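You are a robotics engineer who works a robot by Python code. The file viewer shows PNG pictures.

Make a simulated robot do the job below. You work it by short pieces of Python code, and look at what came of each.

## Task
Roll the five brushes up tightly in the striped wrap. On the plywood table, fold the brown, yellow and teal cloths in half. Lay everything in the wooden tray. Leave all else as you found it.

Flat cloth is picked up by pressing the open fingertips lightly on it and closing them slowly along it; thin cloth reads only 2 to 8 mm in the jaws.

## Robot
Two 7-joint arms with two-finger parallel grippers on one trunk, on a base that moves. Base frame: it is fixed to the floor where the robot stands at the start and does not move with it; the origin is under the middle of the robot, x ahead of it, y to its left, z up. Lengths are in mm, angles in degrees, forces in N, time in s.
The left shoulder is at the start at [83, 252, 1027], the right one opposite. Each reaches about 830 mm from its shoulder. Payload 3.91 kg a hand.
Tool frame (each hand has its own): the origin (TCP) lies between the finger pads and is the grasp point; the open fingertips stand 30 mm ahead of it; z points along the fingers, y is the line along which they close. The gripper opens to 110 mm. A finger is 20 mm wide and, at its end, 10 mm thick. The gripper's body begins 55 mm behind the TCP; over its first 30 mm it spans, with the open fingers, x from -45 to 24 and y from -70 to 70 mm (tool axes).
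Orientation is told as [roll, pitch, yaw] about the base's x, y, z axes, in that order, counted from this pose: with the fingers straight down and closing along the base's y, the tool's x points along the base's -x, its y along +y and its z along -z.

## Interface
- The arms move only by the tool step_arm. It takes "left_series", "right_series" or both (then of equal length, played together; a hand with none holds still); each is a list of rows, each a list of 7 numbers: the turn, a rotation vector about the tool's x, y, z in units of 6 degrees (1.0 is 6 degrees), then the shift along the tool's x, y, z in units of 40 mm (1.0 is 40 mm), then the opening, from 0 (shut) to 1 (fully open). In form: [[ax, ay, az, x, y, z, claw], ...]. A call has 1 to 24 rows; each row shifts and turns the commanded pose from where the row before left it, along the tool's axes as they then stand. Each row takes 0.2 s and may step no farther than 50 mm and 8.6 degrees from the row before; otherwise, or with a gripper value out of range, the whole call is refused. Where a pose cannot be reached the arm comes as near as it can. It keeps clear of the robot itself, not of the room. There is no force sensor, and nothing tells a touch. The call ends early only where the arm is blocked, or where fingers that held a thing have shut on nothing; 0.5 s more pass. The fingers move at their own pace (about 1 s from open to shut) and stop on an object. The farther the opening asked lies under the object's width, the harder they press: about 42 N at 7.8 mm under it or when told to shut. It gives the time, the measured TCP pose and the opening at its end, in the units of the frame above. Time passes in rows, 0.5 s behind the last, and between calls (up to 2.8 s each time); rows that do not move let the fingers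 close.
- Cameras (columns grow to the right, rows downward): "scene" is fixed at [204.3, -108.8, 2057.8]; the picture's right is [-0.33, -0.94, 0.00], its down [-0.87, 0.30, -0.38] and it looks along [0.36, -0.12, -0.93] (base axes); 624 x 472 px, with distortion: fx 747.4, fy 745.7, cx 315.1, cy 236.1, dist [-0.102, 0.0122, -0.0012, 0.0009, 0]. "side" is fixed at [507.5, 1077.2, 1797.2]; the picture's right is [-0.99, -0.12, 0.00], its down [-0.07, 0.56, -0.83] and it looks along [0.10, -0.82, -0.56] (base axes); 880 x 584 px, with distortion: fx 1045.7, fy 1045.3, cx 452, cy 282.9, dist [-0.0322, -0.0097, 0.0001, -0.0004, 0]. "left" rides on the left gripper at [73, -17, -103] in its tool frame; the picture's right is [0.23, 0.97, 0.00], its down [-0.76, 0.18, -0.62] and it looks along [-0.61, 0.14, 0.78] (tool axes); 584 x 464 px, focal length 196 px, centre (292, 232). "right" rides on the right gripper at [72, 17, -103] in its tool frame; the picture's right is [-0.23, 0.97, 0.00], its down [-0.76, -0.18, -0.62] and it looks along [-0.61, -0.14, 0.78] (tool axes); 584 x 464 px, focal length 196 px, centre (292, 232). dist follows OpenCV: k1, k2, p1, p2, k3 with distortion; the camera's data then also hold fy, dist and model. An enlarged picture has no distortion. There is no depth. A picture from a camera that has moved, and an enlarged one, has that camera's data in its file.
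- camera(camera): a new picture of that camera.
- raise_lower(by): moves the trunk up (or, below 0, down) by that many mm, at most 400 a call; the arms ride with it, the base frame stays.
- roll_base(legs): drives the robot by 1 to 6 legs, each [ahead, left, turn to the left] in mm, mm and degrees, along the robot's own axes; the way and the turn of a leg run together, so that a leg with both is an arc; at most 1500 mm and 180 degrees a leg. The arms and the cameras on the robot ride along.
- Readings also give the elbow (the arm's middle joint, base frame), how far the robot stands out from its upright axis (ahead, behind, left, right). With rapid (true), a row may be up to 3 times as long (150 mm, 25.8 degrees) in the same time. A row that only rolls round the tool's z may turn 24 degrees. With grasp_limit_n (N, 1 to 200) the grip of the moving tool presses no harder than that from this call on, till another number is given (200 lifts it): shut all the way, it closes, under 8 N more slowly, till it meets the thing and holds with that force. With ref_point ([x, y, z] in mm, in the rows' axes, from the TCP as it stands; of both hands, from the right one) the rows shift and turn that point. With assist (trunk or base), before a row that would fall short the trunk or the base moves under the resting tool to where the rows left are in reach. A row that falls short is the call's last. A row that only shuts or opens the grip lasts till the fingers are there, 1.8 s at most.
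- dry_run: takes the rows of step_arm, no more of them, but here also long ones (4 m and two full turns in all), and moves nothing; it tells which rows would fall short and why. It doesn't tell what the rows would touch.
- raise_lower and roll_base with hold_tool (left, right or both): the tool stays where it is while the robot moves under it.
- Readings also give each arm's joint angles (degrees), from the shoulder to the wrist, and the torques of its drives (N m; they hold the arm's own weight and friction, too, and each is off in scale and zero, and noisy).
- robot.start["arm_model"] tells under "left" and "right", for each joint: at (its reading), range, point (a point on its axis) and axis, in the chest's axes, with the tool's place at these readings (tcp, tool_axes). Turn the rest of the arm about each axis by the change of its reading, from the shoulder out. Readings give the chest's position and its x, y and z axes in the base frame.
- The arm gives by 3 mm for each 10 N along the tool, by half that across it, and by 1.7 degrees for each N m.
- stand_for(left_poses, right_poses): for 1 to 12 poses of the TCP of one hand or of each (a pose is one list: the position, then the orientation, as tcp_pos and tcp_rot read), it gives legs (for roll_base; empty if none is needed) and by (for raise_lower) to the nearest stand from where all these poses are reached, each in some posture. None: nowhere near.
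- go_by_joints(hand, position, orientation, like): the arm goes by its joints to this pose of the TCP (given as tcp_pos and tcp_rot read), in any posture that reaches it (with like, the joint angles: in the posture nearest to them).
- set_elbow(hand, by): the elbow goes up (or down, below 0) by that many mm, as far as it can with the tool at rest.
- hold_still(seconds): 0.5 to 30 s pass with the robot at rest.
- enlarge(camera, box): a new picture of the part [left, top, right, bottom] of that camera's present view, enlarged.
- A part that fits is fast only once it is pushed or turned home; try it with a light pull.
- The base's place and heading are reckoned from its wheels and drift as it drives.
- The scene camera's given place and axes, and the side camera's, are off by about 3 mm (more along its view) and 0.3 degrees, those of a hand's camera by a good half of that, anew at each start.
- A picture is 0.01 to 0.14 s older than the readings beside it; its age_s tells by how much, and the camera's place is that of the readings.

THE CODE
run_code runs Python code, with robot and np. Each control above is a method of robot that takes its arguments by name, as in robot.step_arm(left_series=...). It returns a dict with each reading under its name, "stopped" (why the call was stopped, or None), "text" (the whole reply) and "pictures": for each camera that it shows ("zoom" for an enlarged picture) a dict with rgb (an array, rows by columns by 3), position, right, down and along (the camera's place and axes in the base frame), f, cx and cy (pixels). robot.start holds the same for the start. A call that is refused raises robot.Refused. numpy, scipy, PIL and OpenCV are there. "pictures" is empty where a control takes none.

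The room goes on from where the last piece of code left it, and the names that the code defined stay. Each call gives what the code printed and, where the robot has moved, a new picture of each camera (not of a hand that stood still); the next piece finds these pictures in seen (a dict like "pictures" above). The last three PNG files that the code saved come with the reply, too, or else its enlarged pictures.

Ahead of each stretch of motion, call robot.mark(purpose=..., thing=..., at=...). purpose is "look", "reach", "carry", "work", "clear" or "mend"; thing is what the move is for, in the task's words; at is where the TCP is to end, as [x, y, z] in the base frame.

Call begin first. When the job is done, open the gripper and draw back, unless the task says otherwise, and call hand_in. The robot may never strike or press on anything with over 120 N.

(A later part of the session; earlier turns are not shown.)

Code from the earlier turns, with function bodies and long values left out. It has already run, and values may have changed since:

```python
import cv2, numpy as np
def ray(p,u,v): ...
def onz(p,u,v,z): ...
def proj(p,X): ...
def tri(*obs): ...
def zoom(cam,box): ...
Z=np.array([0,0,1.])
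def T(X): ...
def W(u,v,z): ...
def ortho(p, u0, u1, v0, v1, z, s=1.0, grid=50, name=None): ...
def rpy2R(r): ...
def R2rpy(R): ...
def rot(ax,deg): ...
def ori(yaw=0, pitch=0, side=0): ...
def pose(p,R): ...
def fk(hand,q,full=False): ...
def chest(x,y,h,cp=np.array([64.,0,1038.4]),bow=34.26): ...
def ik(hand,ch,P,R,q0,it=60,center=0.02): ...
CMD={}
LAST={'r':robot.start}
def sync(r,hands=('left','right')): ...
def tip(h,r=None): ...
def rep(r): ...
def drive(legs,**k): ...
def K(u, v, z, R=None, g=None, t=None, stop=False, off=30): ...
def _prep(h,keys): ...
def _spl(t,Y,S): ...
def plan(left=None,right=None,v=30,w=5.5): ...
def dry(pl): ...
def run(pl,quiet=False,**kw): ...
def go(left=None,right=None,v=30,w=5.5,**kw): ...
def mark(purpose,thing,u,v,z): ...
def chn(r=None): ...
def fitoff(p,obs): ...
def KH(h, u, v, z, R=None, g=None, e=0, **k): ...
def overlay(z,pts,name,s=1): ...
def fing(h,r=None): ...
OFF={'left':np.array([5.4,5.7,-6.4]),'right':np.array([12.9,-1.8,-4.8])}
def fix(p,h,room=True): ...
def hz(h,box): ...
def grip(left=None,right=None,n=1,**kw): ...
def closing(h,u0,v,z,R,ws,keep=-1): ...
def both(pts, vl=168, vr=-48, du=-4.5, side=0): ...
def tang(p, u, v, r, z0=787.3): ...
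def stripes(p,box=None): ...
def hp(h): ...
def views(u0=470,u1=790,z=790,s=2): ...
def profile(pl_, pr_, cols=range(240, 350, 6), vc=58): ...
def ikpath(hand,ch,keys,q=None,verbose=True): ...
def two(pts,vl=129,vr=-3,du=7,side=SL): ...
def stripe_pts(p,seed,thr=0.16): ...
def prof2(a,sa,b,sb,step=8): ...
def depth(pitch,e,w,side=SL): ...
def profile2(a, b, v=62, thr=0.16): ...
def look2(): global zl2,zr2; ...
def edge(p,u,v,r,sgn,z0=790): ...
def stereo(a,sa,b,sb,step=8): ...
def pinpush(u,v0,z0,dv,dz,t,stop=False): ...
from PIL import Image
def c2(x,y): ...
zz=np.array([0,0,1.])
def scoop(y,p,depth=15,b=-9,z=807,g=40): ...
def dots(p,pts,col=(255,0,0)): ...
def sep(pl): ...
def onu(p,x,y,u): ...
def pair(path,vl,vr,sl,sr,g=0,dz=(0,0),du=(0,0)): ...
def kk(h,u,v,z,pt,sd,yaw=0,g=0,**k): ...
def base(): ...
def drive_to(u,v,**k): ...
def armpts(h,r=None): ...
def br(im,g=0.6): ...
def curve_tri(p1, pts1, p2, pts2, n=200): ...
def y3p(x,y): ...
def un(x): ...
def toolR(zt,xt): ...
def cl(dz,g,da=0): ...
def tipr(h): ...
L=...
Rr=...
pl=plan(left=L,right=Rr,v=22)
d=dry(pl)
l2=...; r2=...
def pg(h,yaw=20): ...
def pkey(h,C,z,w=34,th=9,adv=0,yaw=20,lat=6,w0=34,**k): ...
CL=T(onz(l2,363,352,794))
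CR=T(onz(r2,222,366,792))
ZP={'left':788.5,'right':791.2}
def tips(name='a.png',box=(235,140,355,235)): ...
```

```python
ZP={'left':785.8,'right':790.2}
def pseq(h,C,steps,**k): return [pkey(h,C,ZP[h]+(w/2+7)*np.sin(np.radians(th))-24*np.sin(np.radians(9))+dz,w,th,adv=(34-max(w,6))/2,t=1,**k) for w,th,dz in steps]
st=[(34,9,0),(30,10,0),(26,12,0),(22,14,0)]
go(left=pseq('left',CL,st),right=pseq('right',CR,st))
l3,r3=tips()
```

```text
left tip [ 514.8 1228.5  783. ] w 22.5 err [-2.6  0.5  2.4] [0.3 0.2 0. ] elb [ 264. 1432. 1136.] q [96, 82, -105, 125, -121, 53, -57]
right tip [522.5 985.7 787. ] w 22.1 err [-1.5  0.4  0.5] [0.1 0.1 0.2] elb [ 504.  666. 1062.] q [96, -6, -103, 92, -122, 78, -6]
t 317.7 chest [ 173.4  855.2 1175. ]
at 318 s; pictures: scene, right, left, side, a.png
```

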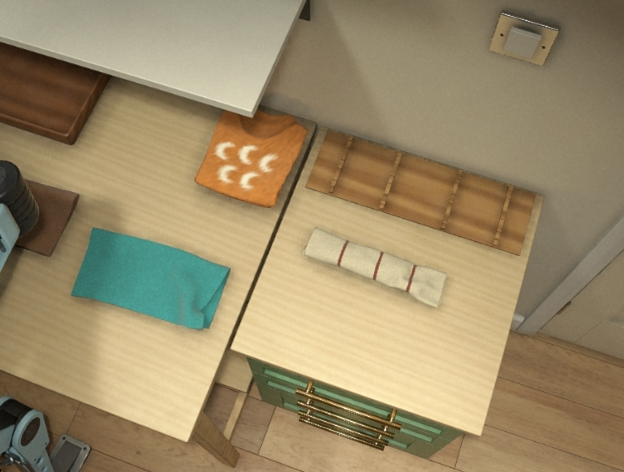

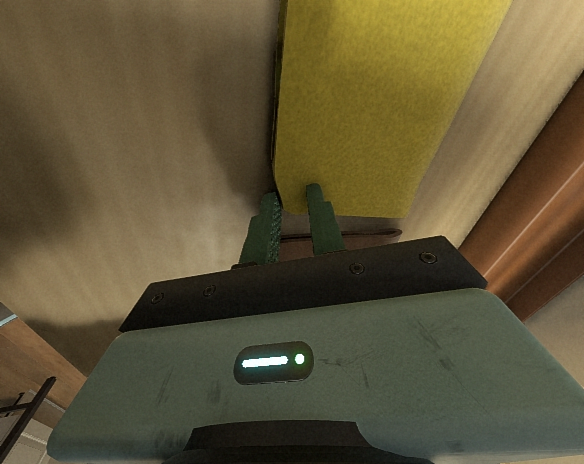

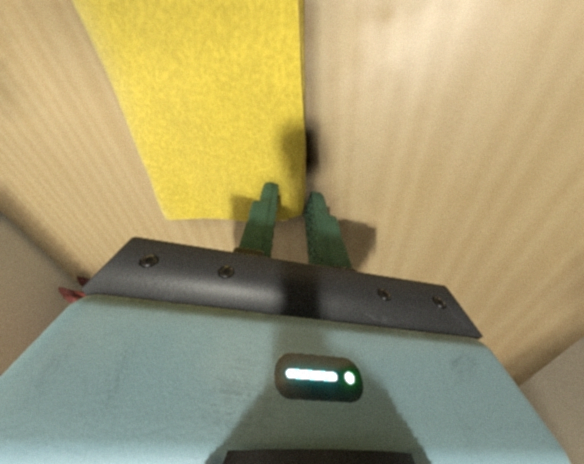

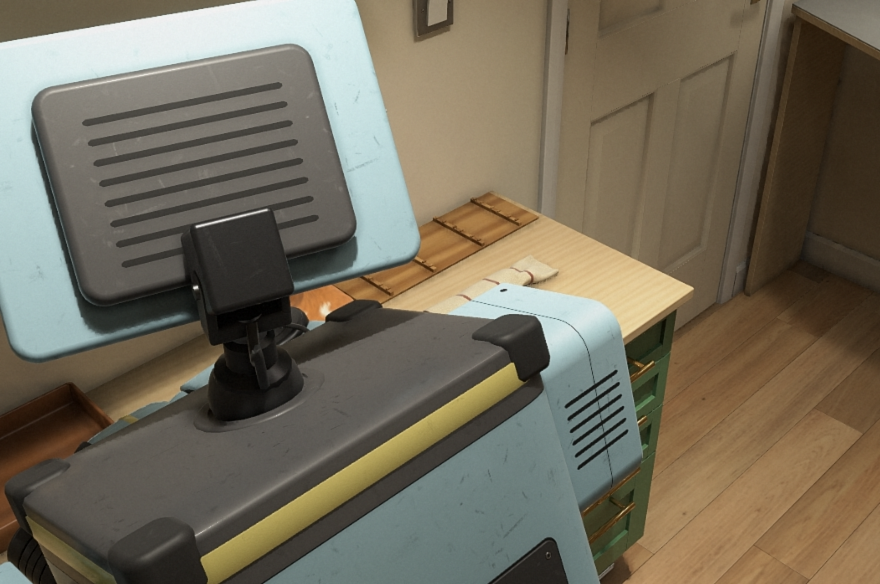

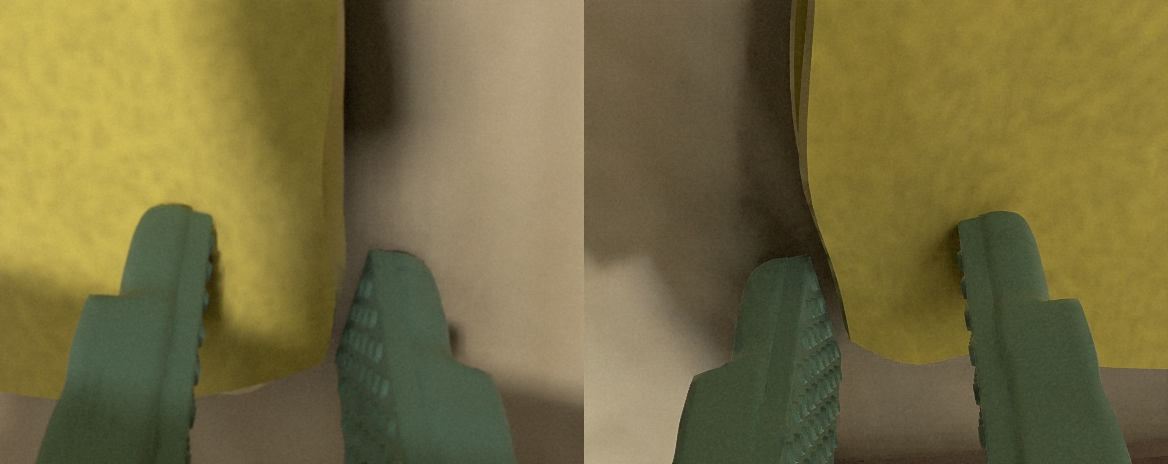

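```python
st=[(18,15,.5),(14,16,1),(9,16,1.5),(0,16,2),(0,16,2),(0,16,2)]
go(left=pseq('left',CL,[(w,t,d+.7) for w,t,d in st]),right=pseq('right',CR,[(w,t,d-.5) for w,t,d in st]),grasp_limit_n=25)
l3,r3=tips()
```

```text
left tip [ 525.4 1224.4  782.9] w 3.9 err [ 0.1 -0.6  2. ] [-0.2 -0.5 -0.2] elb [ 265. 1432. 1135.] q [95, 81, -105, 124, -122, 51, -56]
right tip [531.  989.  788.5] w 3.9 err [-0.7  0.8  2.9] [ 0.3  0.  -0.1] elb [ 504.  667. 1063.] q [96, -6, -103, 91, -124, 77, -6]
t 319.1 chest [ 173.9  854.7 1175.3]
at 319 s; pictures: scene, right, left, side, a.png
```

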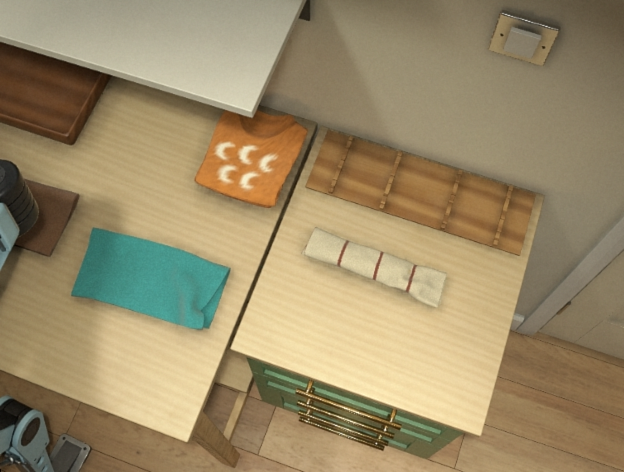

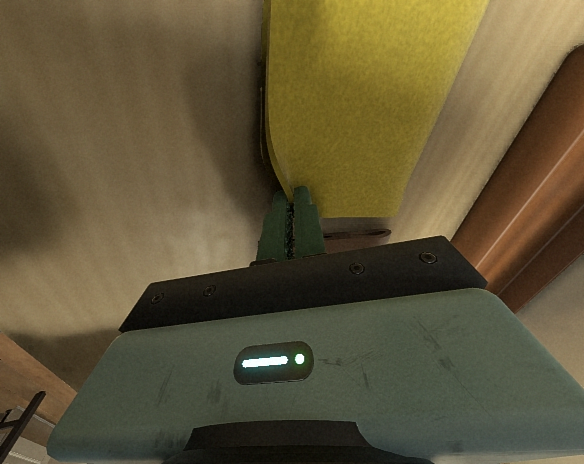

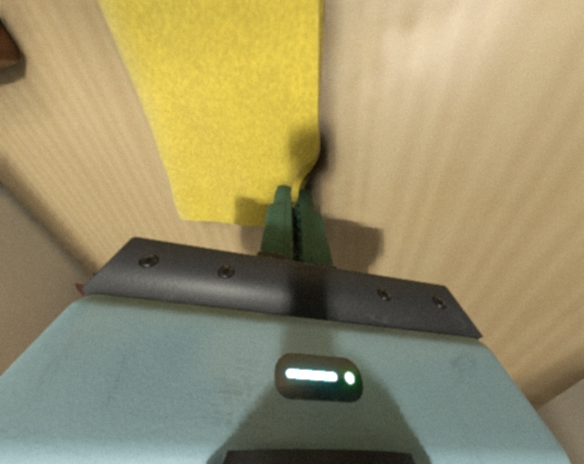

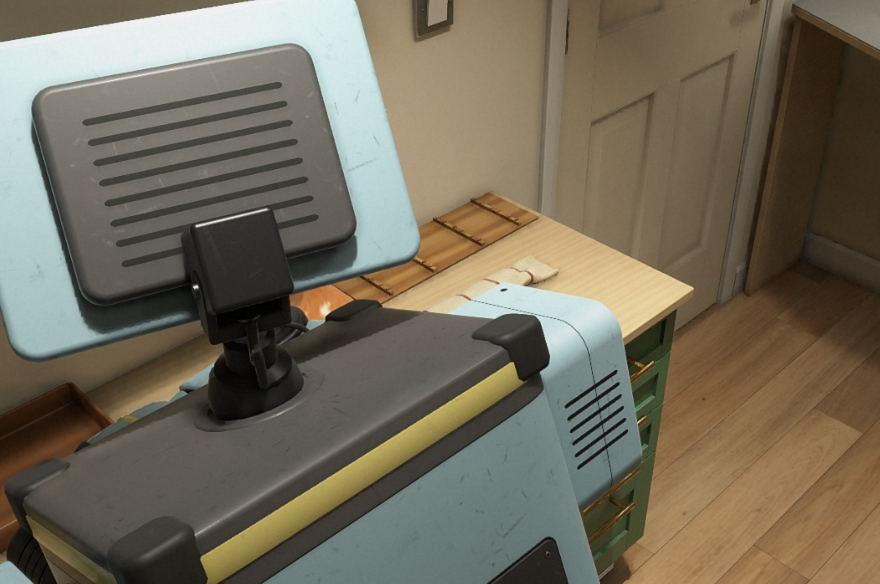

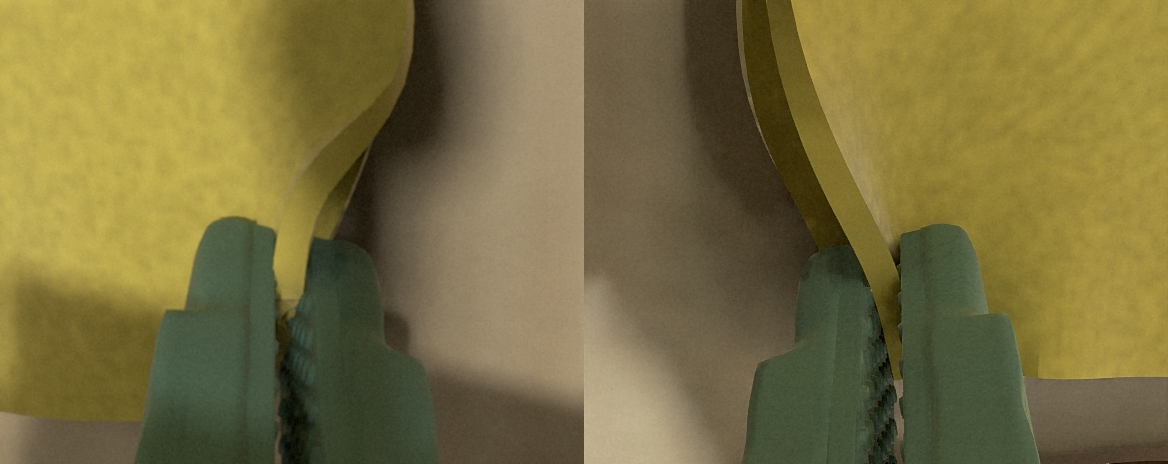

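```python
def cur(h):
    p,R_,g=CMD[h];return T(p+30*R_[:,2])-OFF[h]
pL,pR=cur('left'),cur('right');print(pL,pR)
mark('carry','yellow cloth',530,1092,815)
go(left=[KH('left',pL[0]+2,pL[1]+1,815,rot(Z,-14)@ori(90,18,4),0,t=3)],right=[KH('right',pR[0]+2,pR[1]-1,817,rot(Z,14)@ori(-90,18,-4),0,t=3)])
l3,r3=tips(box=(215,100,375,235))
```

```text
[ 526.1 1205.6  786.7] [523.6 977.2 789.9]
left tip [ 526.7 1226.2  808.9] w 3.5 err [-0.4  0.  -0.3] [-0.  -0.1  0. ] elb [ 247. 1437. 1144.] q [96, 85, -102, 126, -117, 50, -56]
right tip [533.9 987.2 812.5] w 3.2 err [ 0.3  0.1 -0.2] [-0.  0. -0.] elb [ 508.  653. 1069.] q [98, -4, -100, 96, -125, 78, 1]
t 320.2 chest [ 174.6  854.9 1174.9]
at 320 s; pictures: scene, right, left, side, a.png
```

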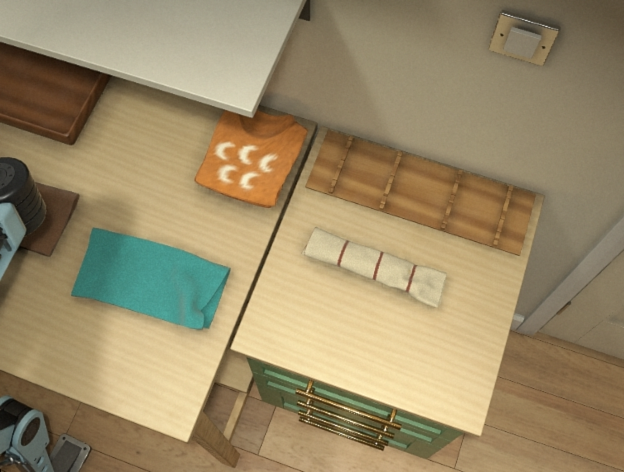

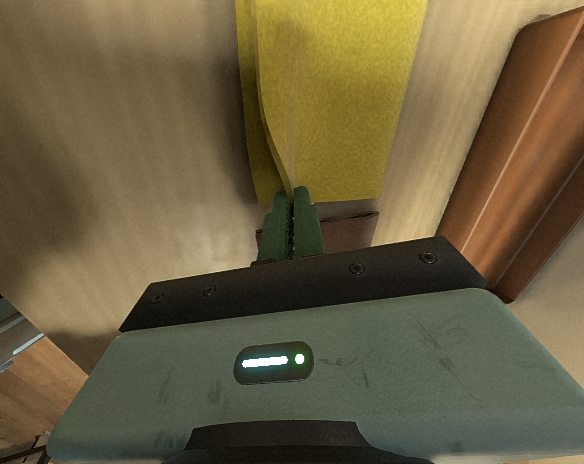

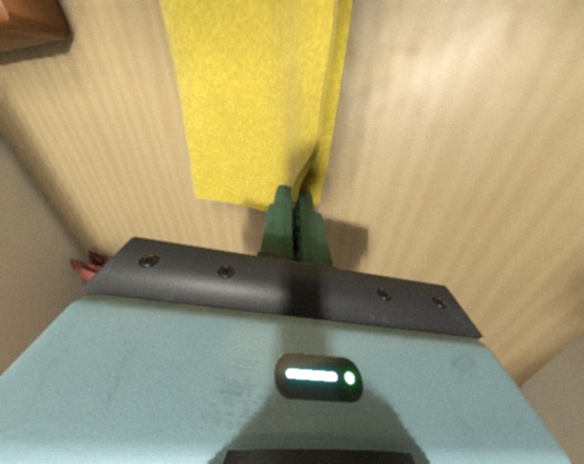

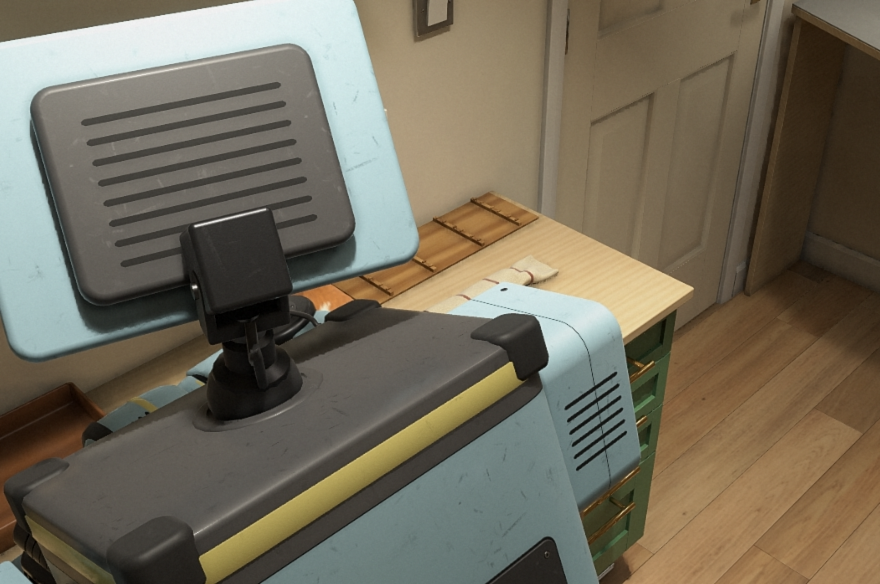

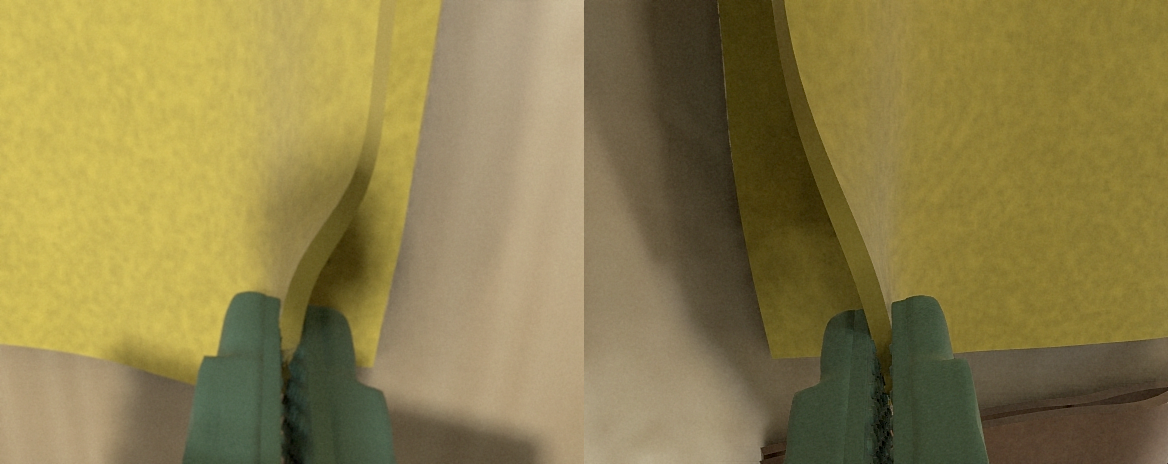

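```python
bl=T(onz(l3,375,367,790));brr=T(onz(r3,188,358,790));print(bl,brr)
uL,uR=bl[0]+13,brr[0]+13
L=[kk('left',uL,1208,804,37,16,0,0,t=4),kk('left',uL,1208,805,37,16,0,15,t=2,stop=True),kk('left',uL-17,1214,823,31,16,0,18,t=2),kk('left',545,1214,865,10,8,0,26),kk('left',615,1211,850,-10,2,0,30)]
Rr=[kk('right',uR,976,803,38,12,0,0,t=4),kk('right',uR,976,804,38,12,0,15,t=2,stop=True),kk('right',uR-17,971,823,32,12,0,18,t=2),kk('right',545,972,865,10,8,0,26),kk('right',612,974,850,-10,2,0,30)]
pl=plan(left=L,right=Rr,v=24,w=6.5);d=dry(pl)
if 'every row' in d['text']:
    mark('mend','yellow cloth',615,1092,850);run(pl)
    lz=hz('left',[190,0,460,240]);rz=hz('right',[124,0,394,240])
    Image.fromarray(br(np.hstack([ortho(lz,460,680,1070,1270,794,2.2),ortho(rz,460,680,910,1110,794,2.2)]),.8)).save('b.png')
    l3,r3=tips(box=(235,110,375,225))
```

```text
[ 510.  1221.3  790. ] [503. 965. 790.]
dry 16 rows: every row is in reach
left tip [ 613.2 1230.6  843.9] w 29.0 err [-0.9  0.  -0.3] [ 0.1 -0.1  0.4] elb [ 384. 1379. 1125.] q [102, 60, -91, 92, -90, 86, -57]
right tip [619.5 985.6 846. ] w 29.0 err [-0.5  0.8  0.3] [ 0. -0.  0.] elb [ 498.  715. 1086.] q [99, -14, -85, 50, -97, 90, -26]
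t 324.9 chest [ 174.6  855.  1174.4]
at 325 s; pictures: scene, right, left, side, b.png, a.png
```

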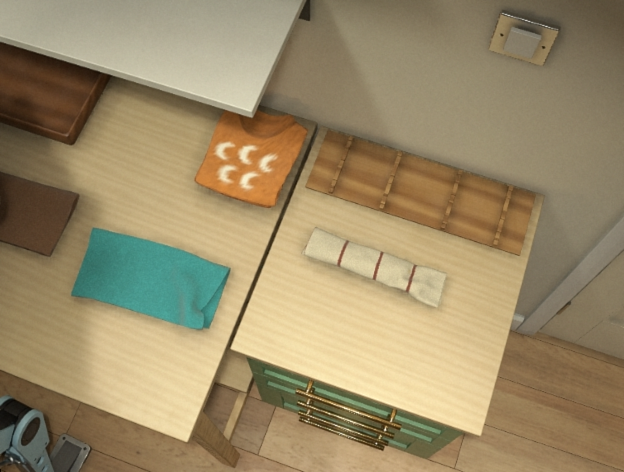

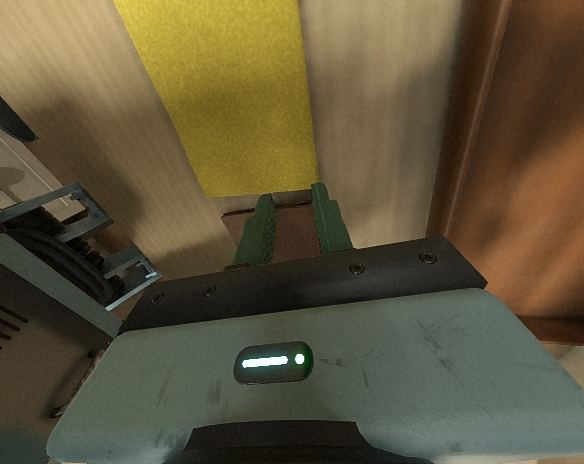

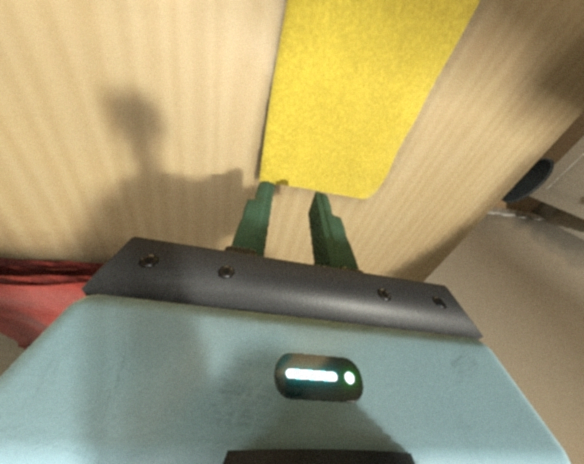

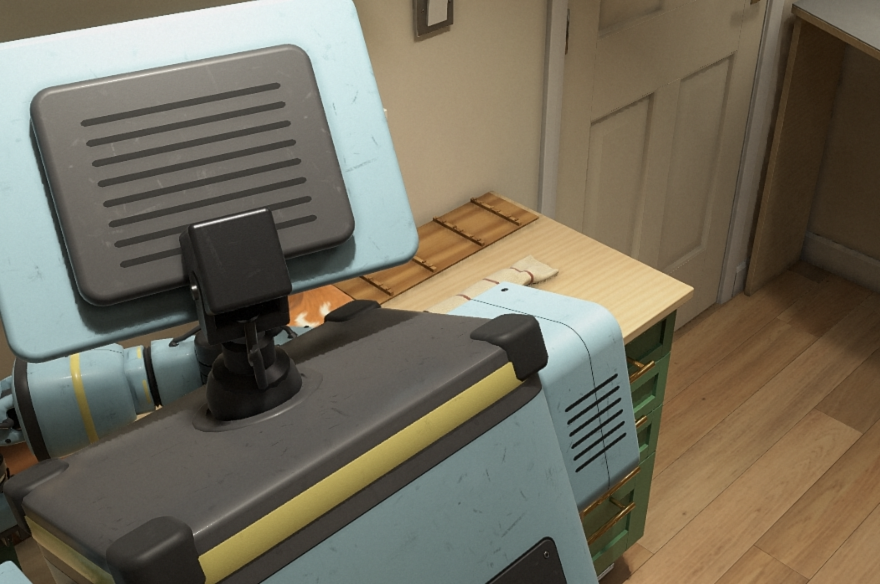

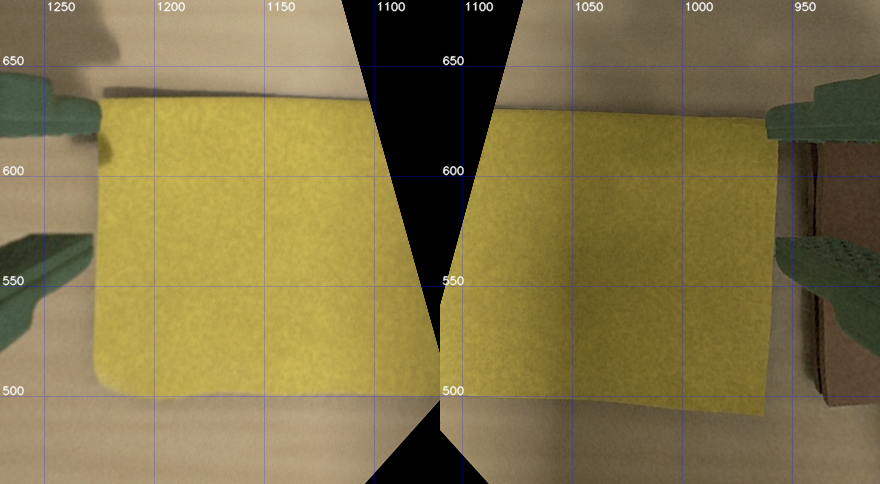

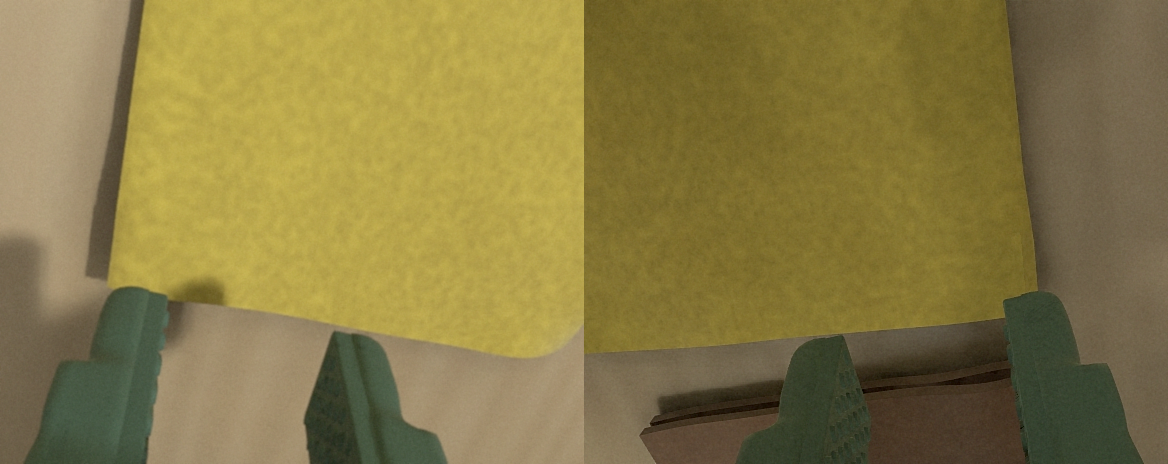

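```python
def fkey(h,C,z,w=30,th=10,adv=0,yaw=0,**k):
    # C: (u of the fold's apex, v of the finger centre)
    s=1 if h=='left' else -1
    return KH(h,C[0]+4-15-adv,C[1],z,rot(Z,yaw)@ori(90*s,-th,0),w,**k)
FL=(635.5,1211);FR=(626,970);ZF={'left':787.5,'right':790.0}
mark('reach','yellow cloth',620,1092,790)
go(left=[fkey('left',FL,815,yaw=-2,t=2),fkey('left',FL,ZF['left'],yaw=-2,t=2)],right=[fkey('right',FR,817,yaw=-2,t=2),fkey('right',FR,ZF['right'],yaw=-2,t=2)])
l3,r3=tips()
```

```text
left tip [ 623.1 1230.5  782.6] w 29.0 err [-0.4  0.1  0.9] [-0.1  0.  -0. ] elb [ 401. 1361. 1099.] q [96, 54, -93, 85, -94, 80, -61]
right tip [623.1 980.7 787.2] w 28.8 err [0.1 0.  1.6] [-0.1 -0.1  0.1] elb [ 481.  737. 1064.] q [94, -18, -88, 39, -99, 86, -30]
t 326.1 chest [ 174.1  854.9 1174.8]
at 326 s; pictures: scene, right, left, side, a.png
```

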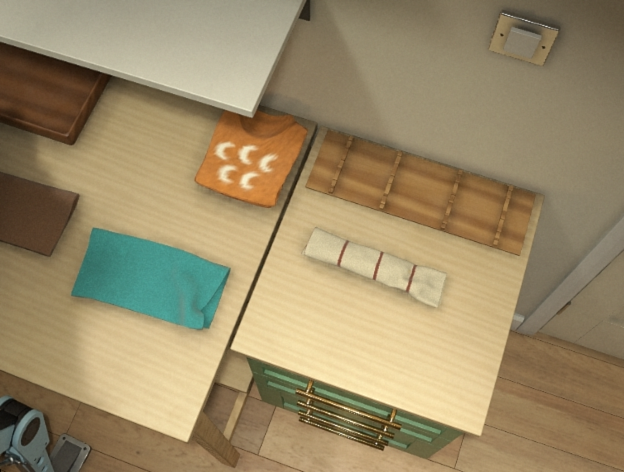

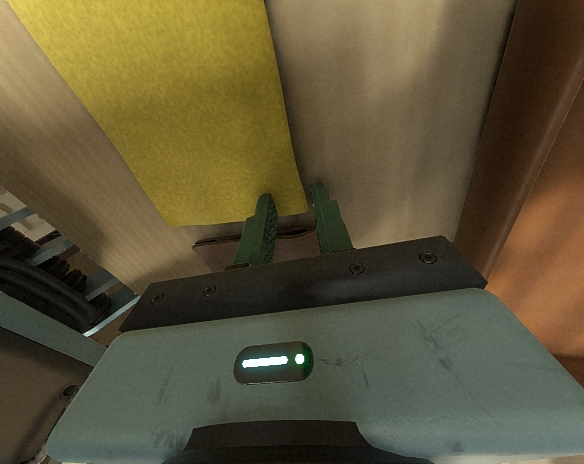

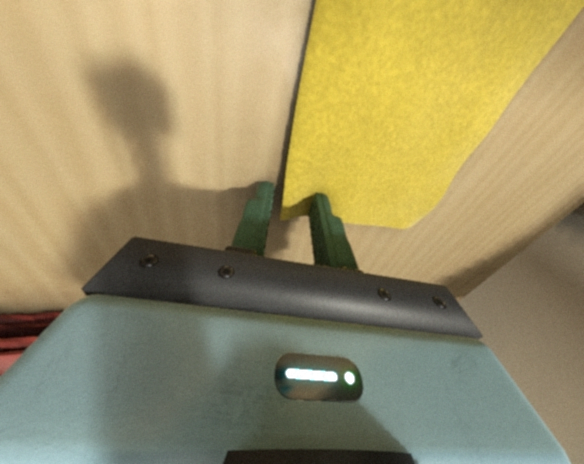

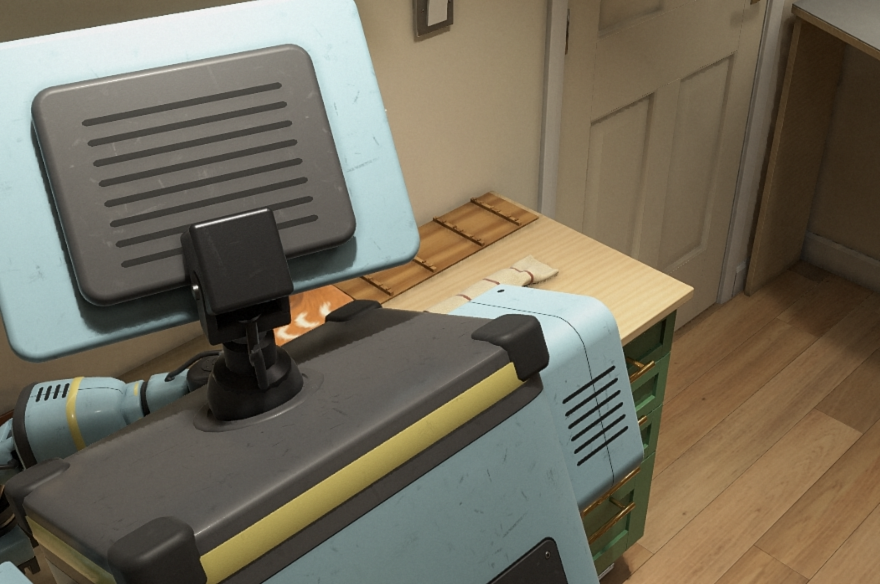

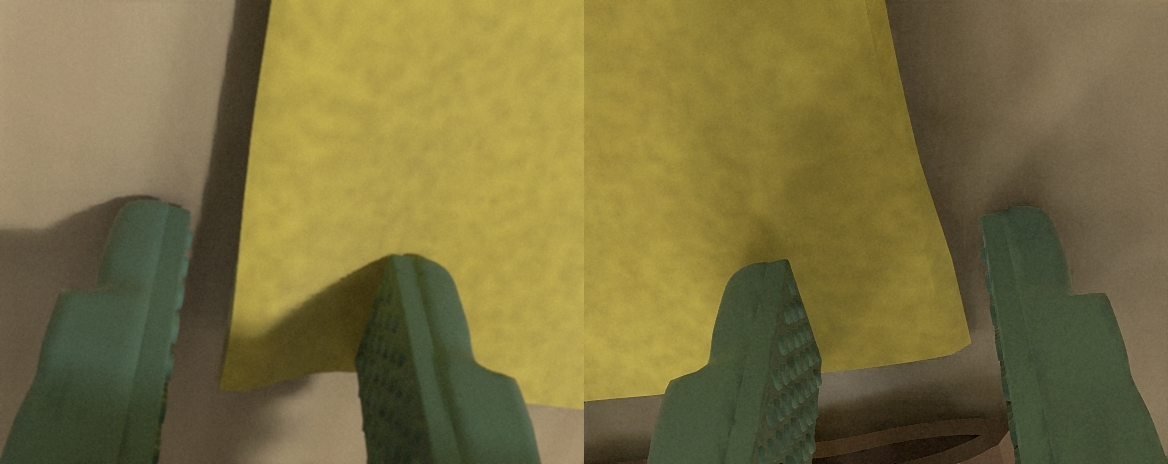

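```python
def fseq(h,C,yaw,steps=((26,11),(22,12),(18,13),(14,13),(10,12),(0,10),(0,10),(0,10))):
    return [fkey(h,C,ZF[h]+15*np.sin(np.radians(10))-max(w,8)/2*np.sin(np.radians(th))+(1 if w<12 else 0),w,th,adv=(30-max(w,8))/2,yaw=yaw,t=1) for w,th in steps]
go(left=fseq('left',FL,-2),right=fseq('right',FR,-2),grasp_limit_n=25)
l3,r3=tips()
```

```text
left tip [ 611.9 1230.   785.9] w 5.1 err [-0.6 -0.4  1.2] [-0.1  0.1 -0. ] elb [ 393. 1367. 1101.] q [96, 56, -93, 88, -94, 81, -59]
right tip [616.9 981.6 791.1] w 4.8 err [3.5 0.7 2.7] [ 0.2 -2.7  0.3] elb [ 488.  719. 1062.] q [94, -15, -89, 48, -101, 84, -25]
t 328.3 chest [ 174.4  855.  1174.6]
at 328 s; pictures: scene, right, left, side, a.png
```

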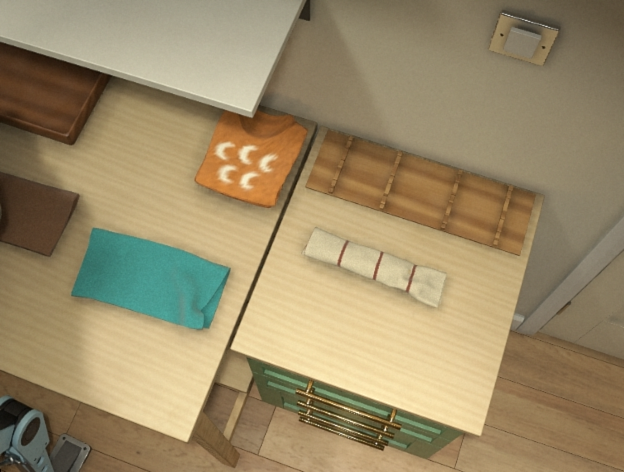

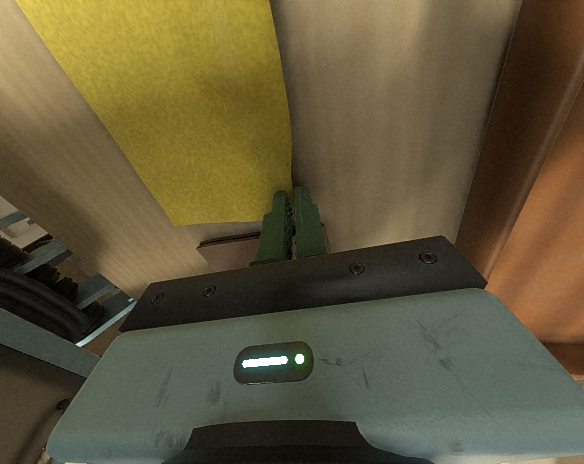

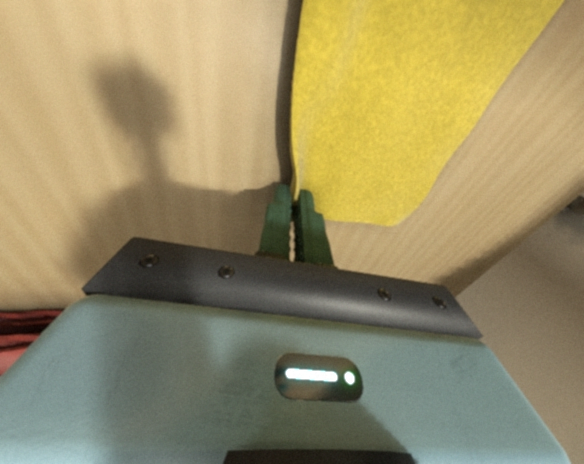

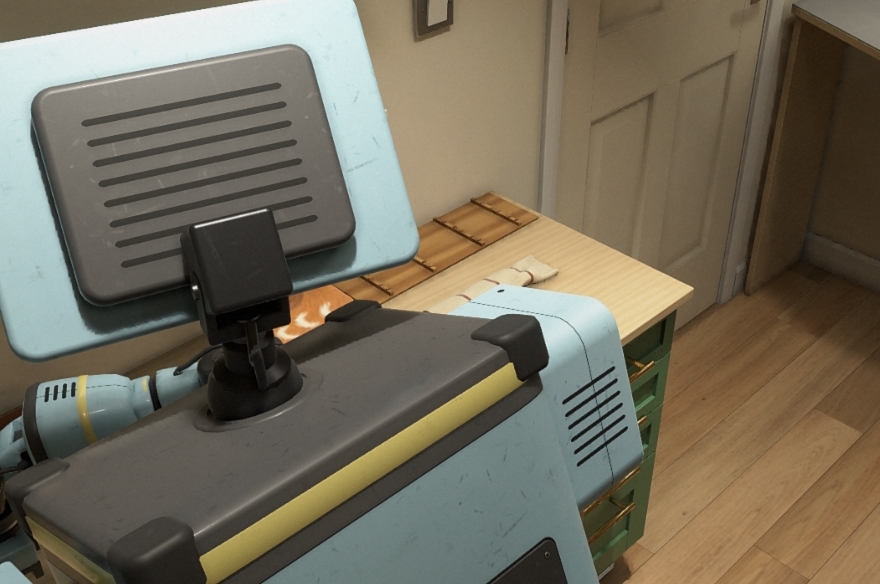

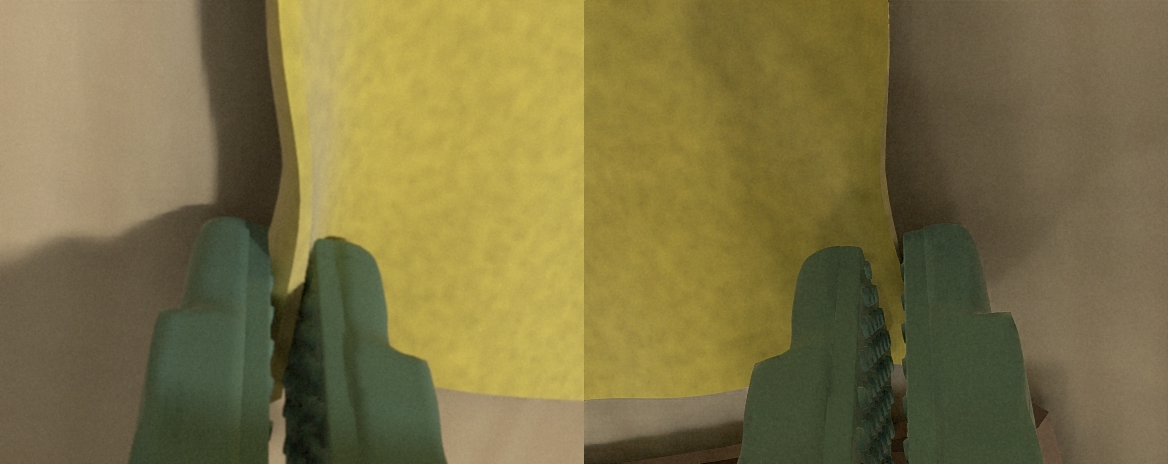

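```python
sync(LAST['r'],['right']);CMD['right'][2]=0
pL,pR=cur('left'),cur('right');print(pL,pR)
L=[kk('left',608,1211,825,0,3,-1),kk('left',585,1211,890,14,7,0),kk('left',575,1195,965,28,8,0)]
Rr=[kk('right',603,970,827,0,3,-1),kk('right',583,970,892,14,7,0),kk('right',575,954,967,28,8,0)]
pl=plan(left=L,right=Rr,v=20);d=dry(pl)
if 'every row' in d['text']:
    mark('carry','yellow cloth',575,1075,965);run(pl)
    l3,r3=tips(box=(170,0,420,240))
```

```text
[ 613.5 1211.   790.4] [608.9 970.8 795.4]
dry 9 rows: every row is in reach
left tip [ 574.1 1213.6  959. ] w 4.4 err [ 0.  -0.9 -0.2] [-0.  -0.1  0.2] elb [ 232. 1439. 1164.] q [102, 88, -82, 133, -108, 63, -43]
right tip [583.4 965.7 959.2] w 3.0 err [ 0.4  1.1 -3.4] [-0.4  0.2 -0.2] elb [ 525.  631. 1150.] q [111, 0, -90, 104, -122, 90, 12]
t 330.6 chest [ 174.6  855.  1175.8]
at 331 s; pictures: scene, right, left, side, a.png
```

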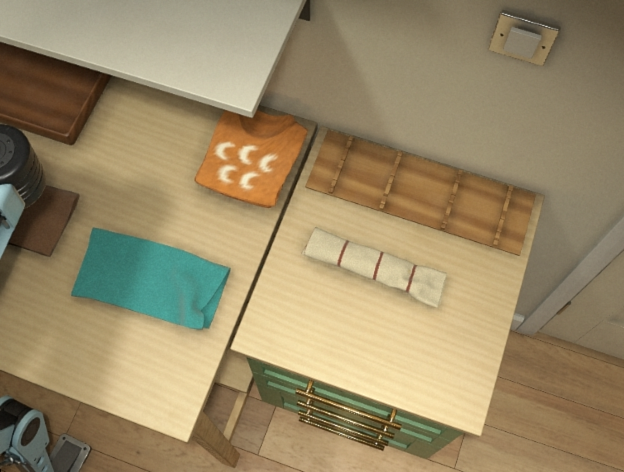

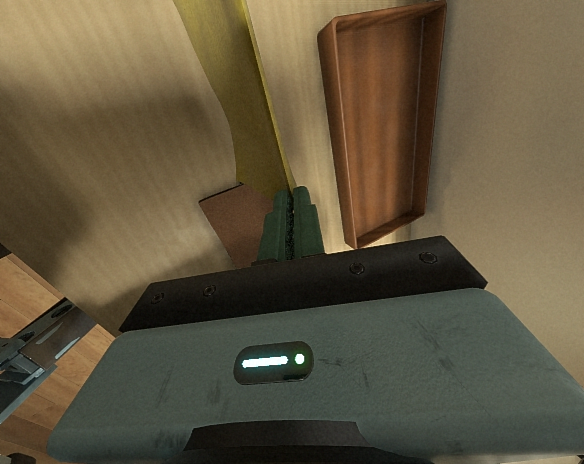

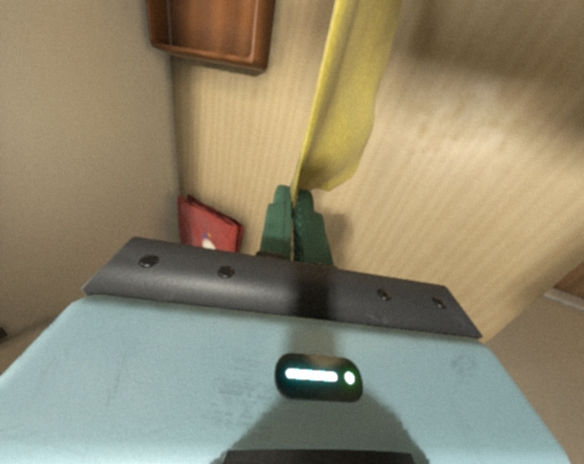

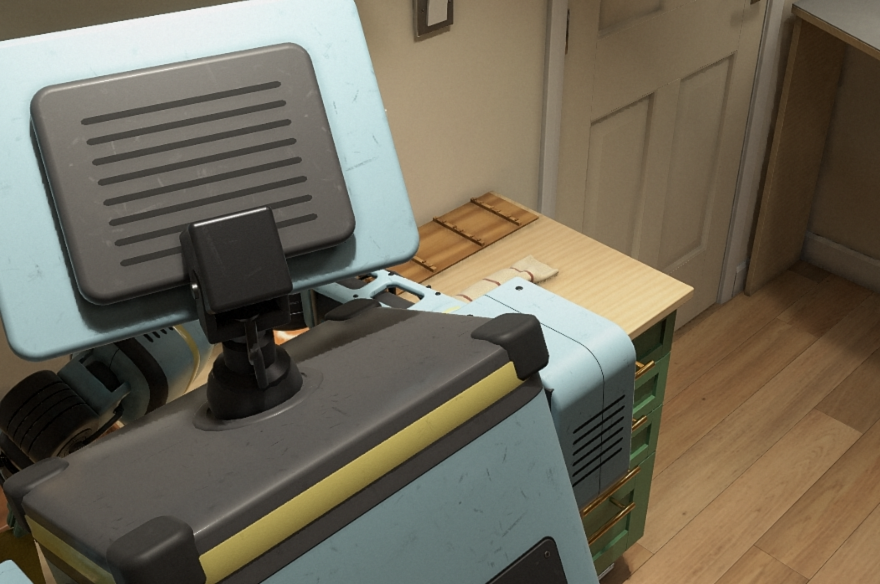

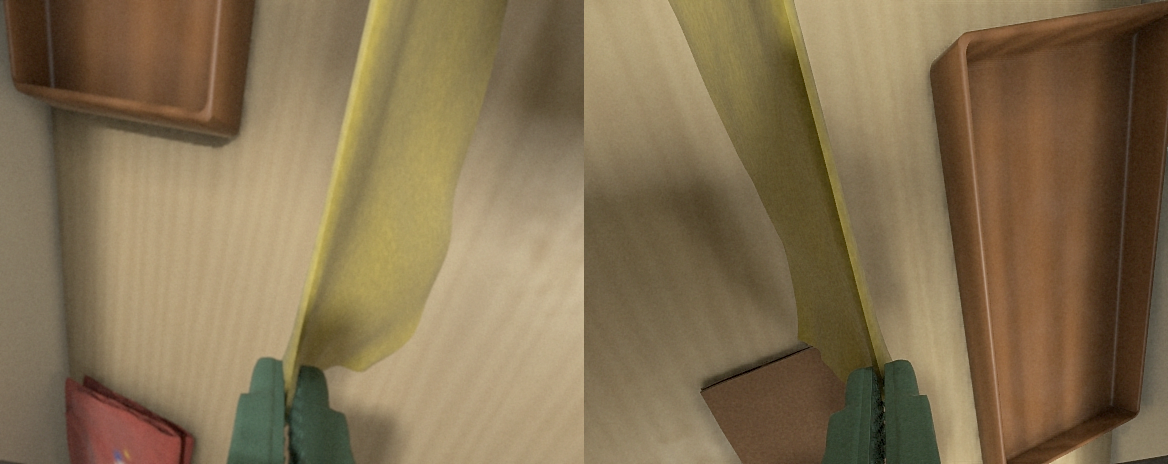

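```python
sync(LAST['r'],['right']);CMD['right'][2]=0
l4=hz('left',[285,125,385,215]);r4=hz('right',[215,135,315,225])
Image.fromarray(br(np.hstack([l4['rgb'],r4['rgb']]),.7)).save('a.png')
for z in (835,845,855): print(z,[T(onz(l3,x,y,z)).round() for x,y in ((362,370),(416,335),(450,240),(500,30))],[T(onz(r3,x,y,z)).round() for x,y in ((215,338),(200,245),(150,140),(90,10))])
print('tray',[T(onz(r3,x,y,825)).round() for x,y in ((380,35),(420,464),(556,410))],'floor',[T(onz(r3,x,y,793)).round() for x,y in ((551,35),(530,405))], 'L', [T(onz(l3,x,y,825)).round() for x,y in ((14,90),(212,122))],T(onz(l3,50,88,793)).round())
X,e=tri((l3,50,88),(r3,551,33));print(T(X),e)
```

```text
835 [array([ 572., 1214.,  835.]), array([ 547., 1181.,  835.]), array([ 549., 1127.,  835.]), array([ 563., 1041.,  835.])] [array([574., 958., 835.]), array([ 584., 1012.,  835.]), array([ 576., 1064.,  835.]), array([ 569., 1113.,  835.])]
845 [array([ 571., 1212.,  845.]), array([ 546., 1180.,  845.]), array([ 548., 1128.,  845.]), array([ 562., 1045.,  845.])] [array([572., 960., 845.]), array([ 582., 1012.,  845.]), array([ 574., 1062.,  845.]), array([ 567., 1109.,  845.])]
855 [array([ 569., 1209.,  855.]), array([ 545., 1178.,  855.]), array([ 547., 1128.,  855.]), array([ 560., 1049.,  855.])] [array([571., 962., 855.]), array([ 580., 1012.,  855.]), array([ 572., 1060.,  855.]), array([ 565., 1105.,  855.])]
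tray [array([ 737., 1096.,  825.]), array([741., 765., 825.]), array([956., 740., 825.])] floor [array([ 938., 1094.,  793.]), array([952., 739., 793.])] L [array([ 928., 1098.,  825.]), array([ 728., 1094.,  825.])] [ 927. 1086.  793.]
[ 907.8 1089.2  811.2] [2.8, 2.8]
at 334 s; pictures: a.png
```

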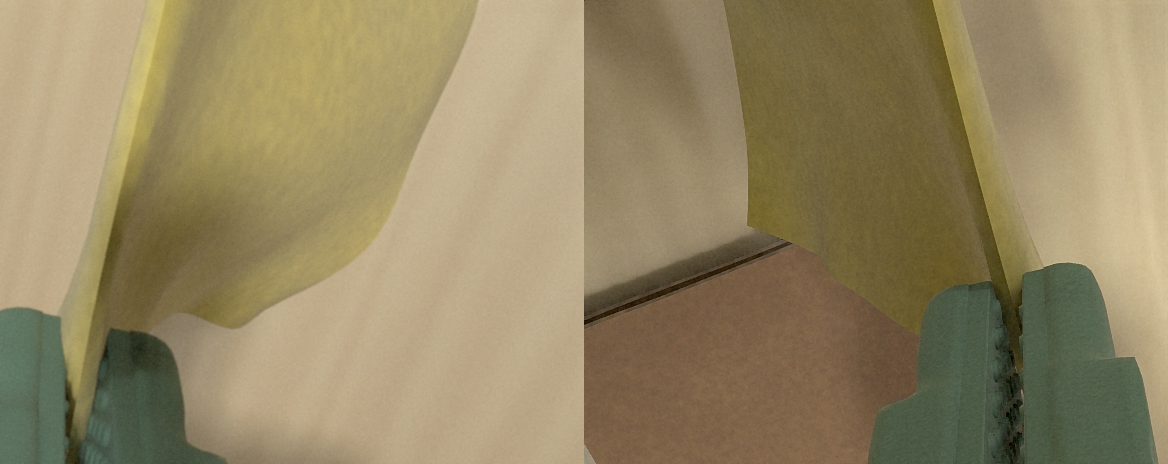

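```python
L=[kk('left',650,1095,970,40,8),kk('left',745,1042,968,50,8),kk('left',835,1037,958,55,8)]
Rr=[kk('right',650,854,972,40,8),kk('right',745,801,970,50,8),kk('right',835,796,960,55,8)]
pl=plan(left=L,right=Rr,v=32);d=dry(pl)
if 'every row' in d['text']:
    mark('carry','yellow cloth',835,917,958);run(pl);print(armpts('left'),armpts('right'))
    l3,r3=tips(box=(190,0,470,260))
```

```text
dry 10 rows: every row is in reach
left tip [ 833.7 1055.2  952.5] w 4.4 err [-0.3 -1.2  0.3] [-0.1 -0.1 -0. ] elb [ 448. 1314. 1105.] q [100, 43, -86, 97, -148, 50, -22]
right tip [843.6 806.  957.5] w 3.0 err [ 0.5 -0.8  1.7] [ 0.  -0.2  0. ] elb [ 513.  512. 1139.] q [110, 21, -99, 86, -149, 56, -6]
t 336.2 chest [ 174.6  855.3 1174.9]
[[193.0, 1037.0, 1167.0], [193.0, 1107.0, 1167.0], [264.0, 1176.0, 1149.0], [448.0, 1314.0, 1105.0], [530.0, 1253.0, 1092.0], [655.0, 1086.0, 1077.0], [700.0, 1079.0, 1046.0]] [[193.0, 673.0, 1167.0], [193.0, 603.0, 1167.0], [286.0, 568.0, 1160.0], [513.0, 512.0, 1139.0], [580.0, 588.0, 1119.0], [665.0, 775.0, 1081.0], [709.0, 783.0, 1050.0]]
at 337 s; pictures: scene, right, left, side, a.png
```

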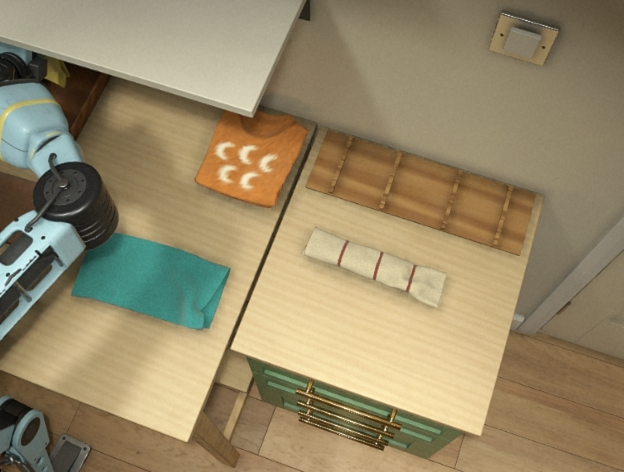

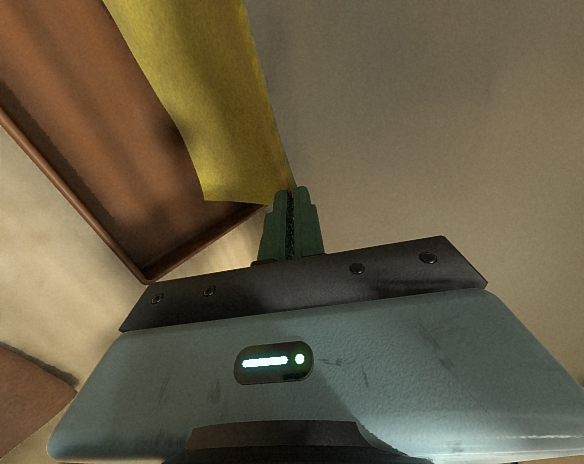

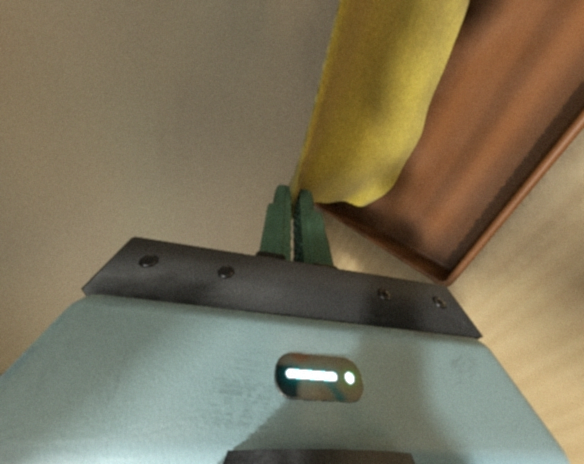

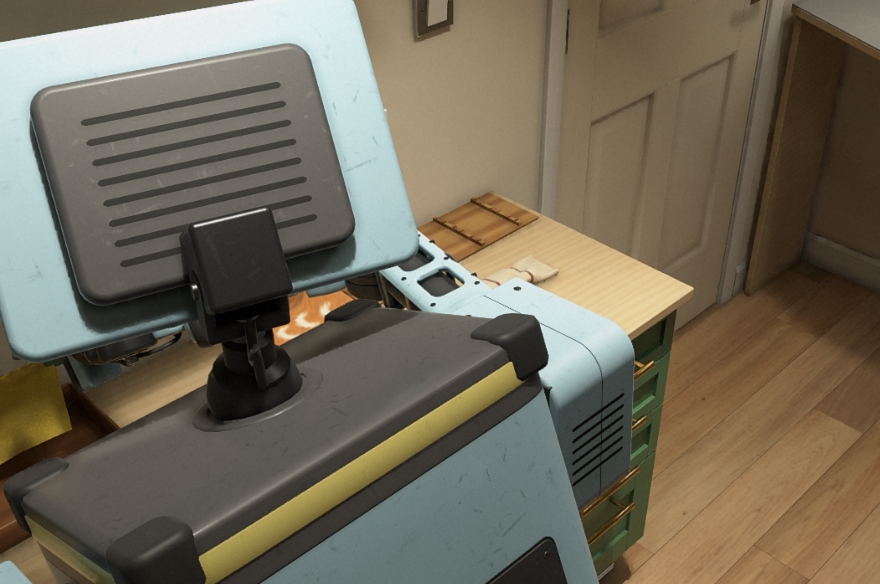

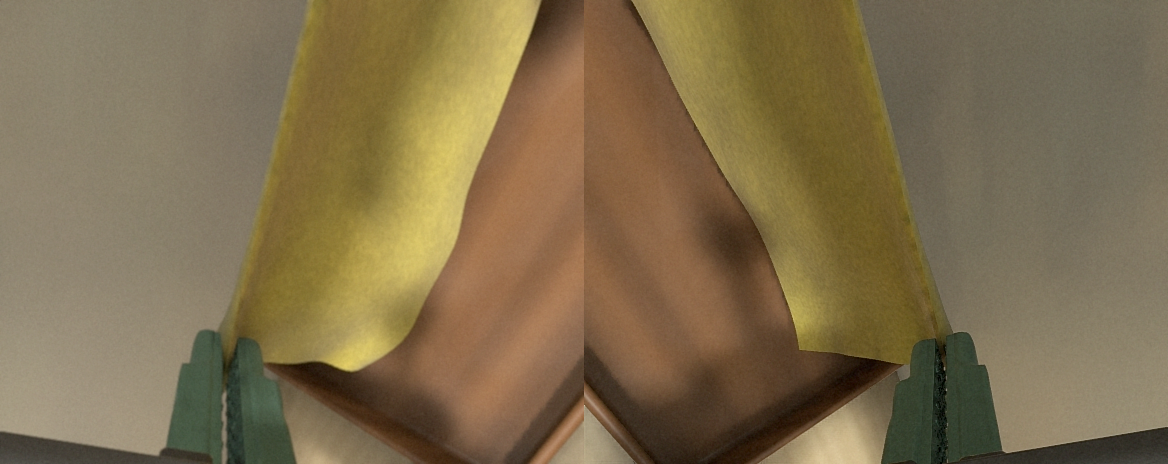

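```python
sync(LAST['r'],['right']);CMD['right'][2]=0
mark('mend','yellow cloth',835,917,958)
pl=plan(**pair([(u,958,55,dict(t=1)) for u in (812,856,812,856,812,835)],1037,796,8,8,dz=(0,2)))
print(len(pl['left'][0]))
run(pl);robot.hold_still(seconds=1.0)
l3,r3=tips(box=(190,0,470,260))
```

```text
6
left tip [ 834.1 1056.6  951.7] w 4.4 err [ 0.1  0.1 -0.5] [-0.1 -0.  -0. ] elb [ 448. 1314. 1103.] q [99, 43, -85, 96, -148, 50, -22]
right tip [843.5 807.1 954.3] w 3.0 err [ 0.5  0.2 -1.3] [-0.1  0.1  0.1] elb [ 514.  514. 1138.] q [110, 20, -99, 86, -148, 56, -6]
t 339.6 chest [ 174.6  855.3 1174.6]
at 342 s; pictures: scene, side, a.png
```

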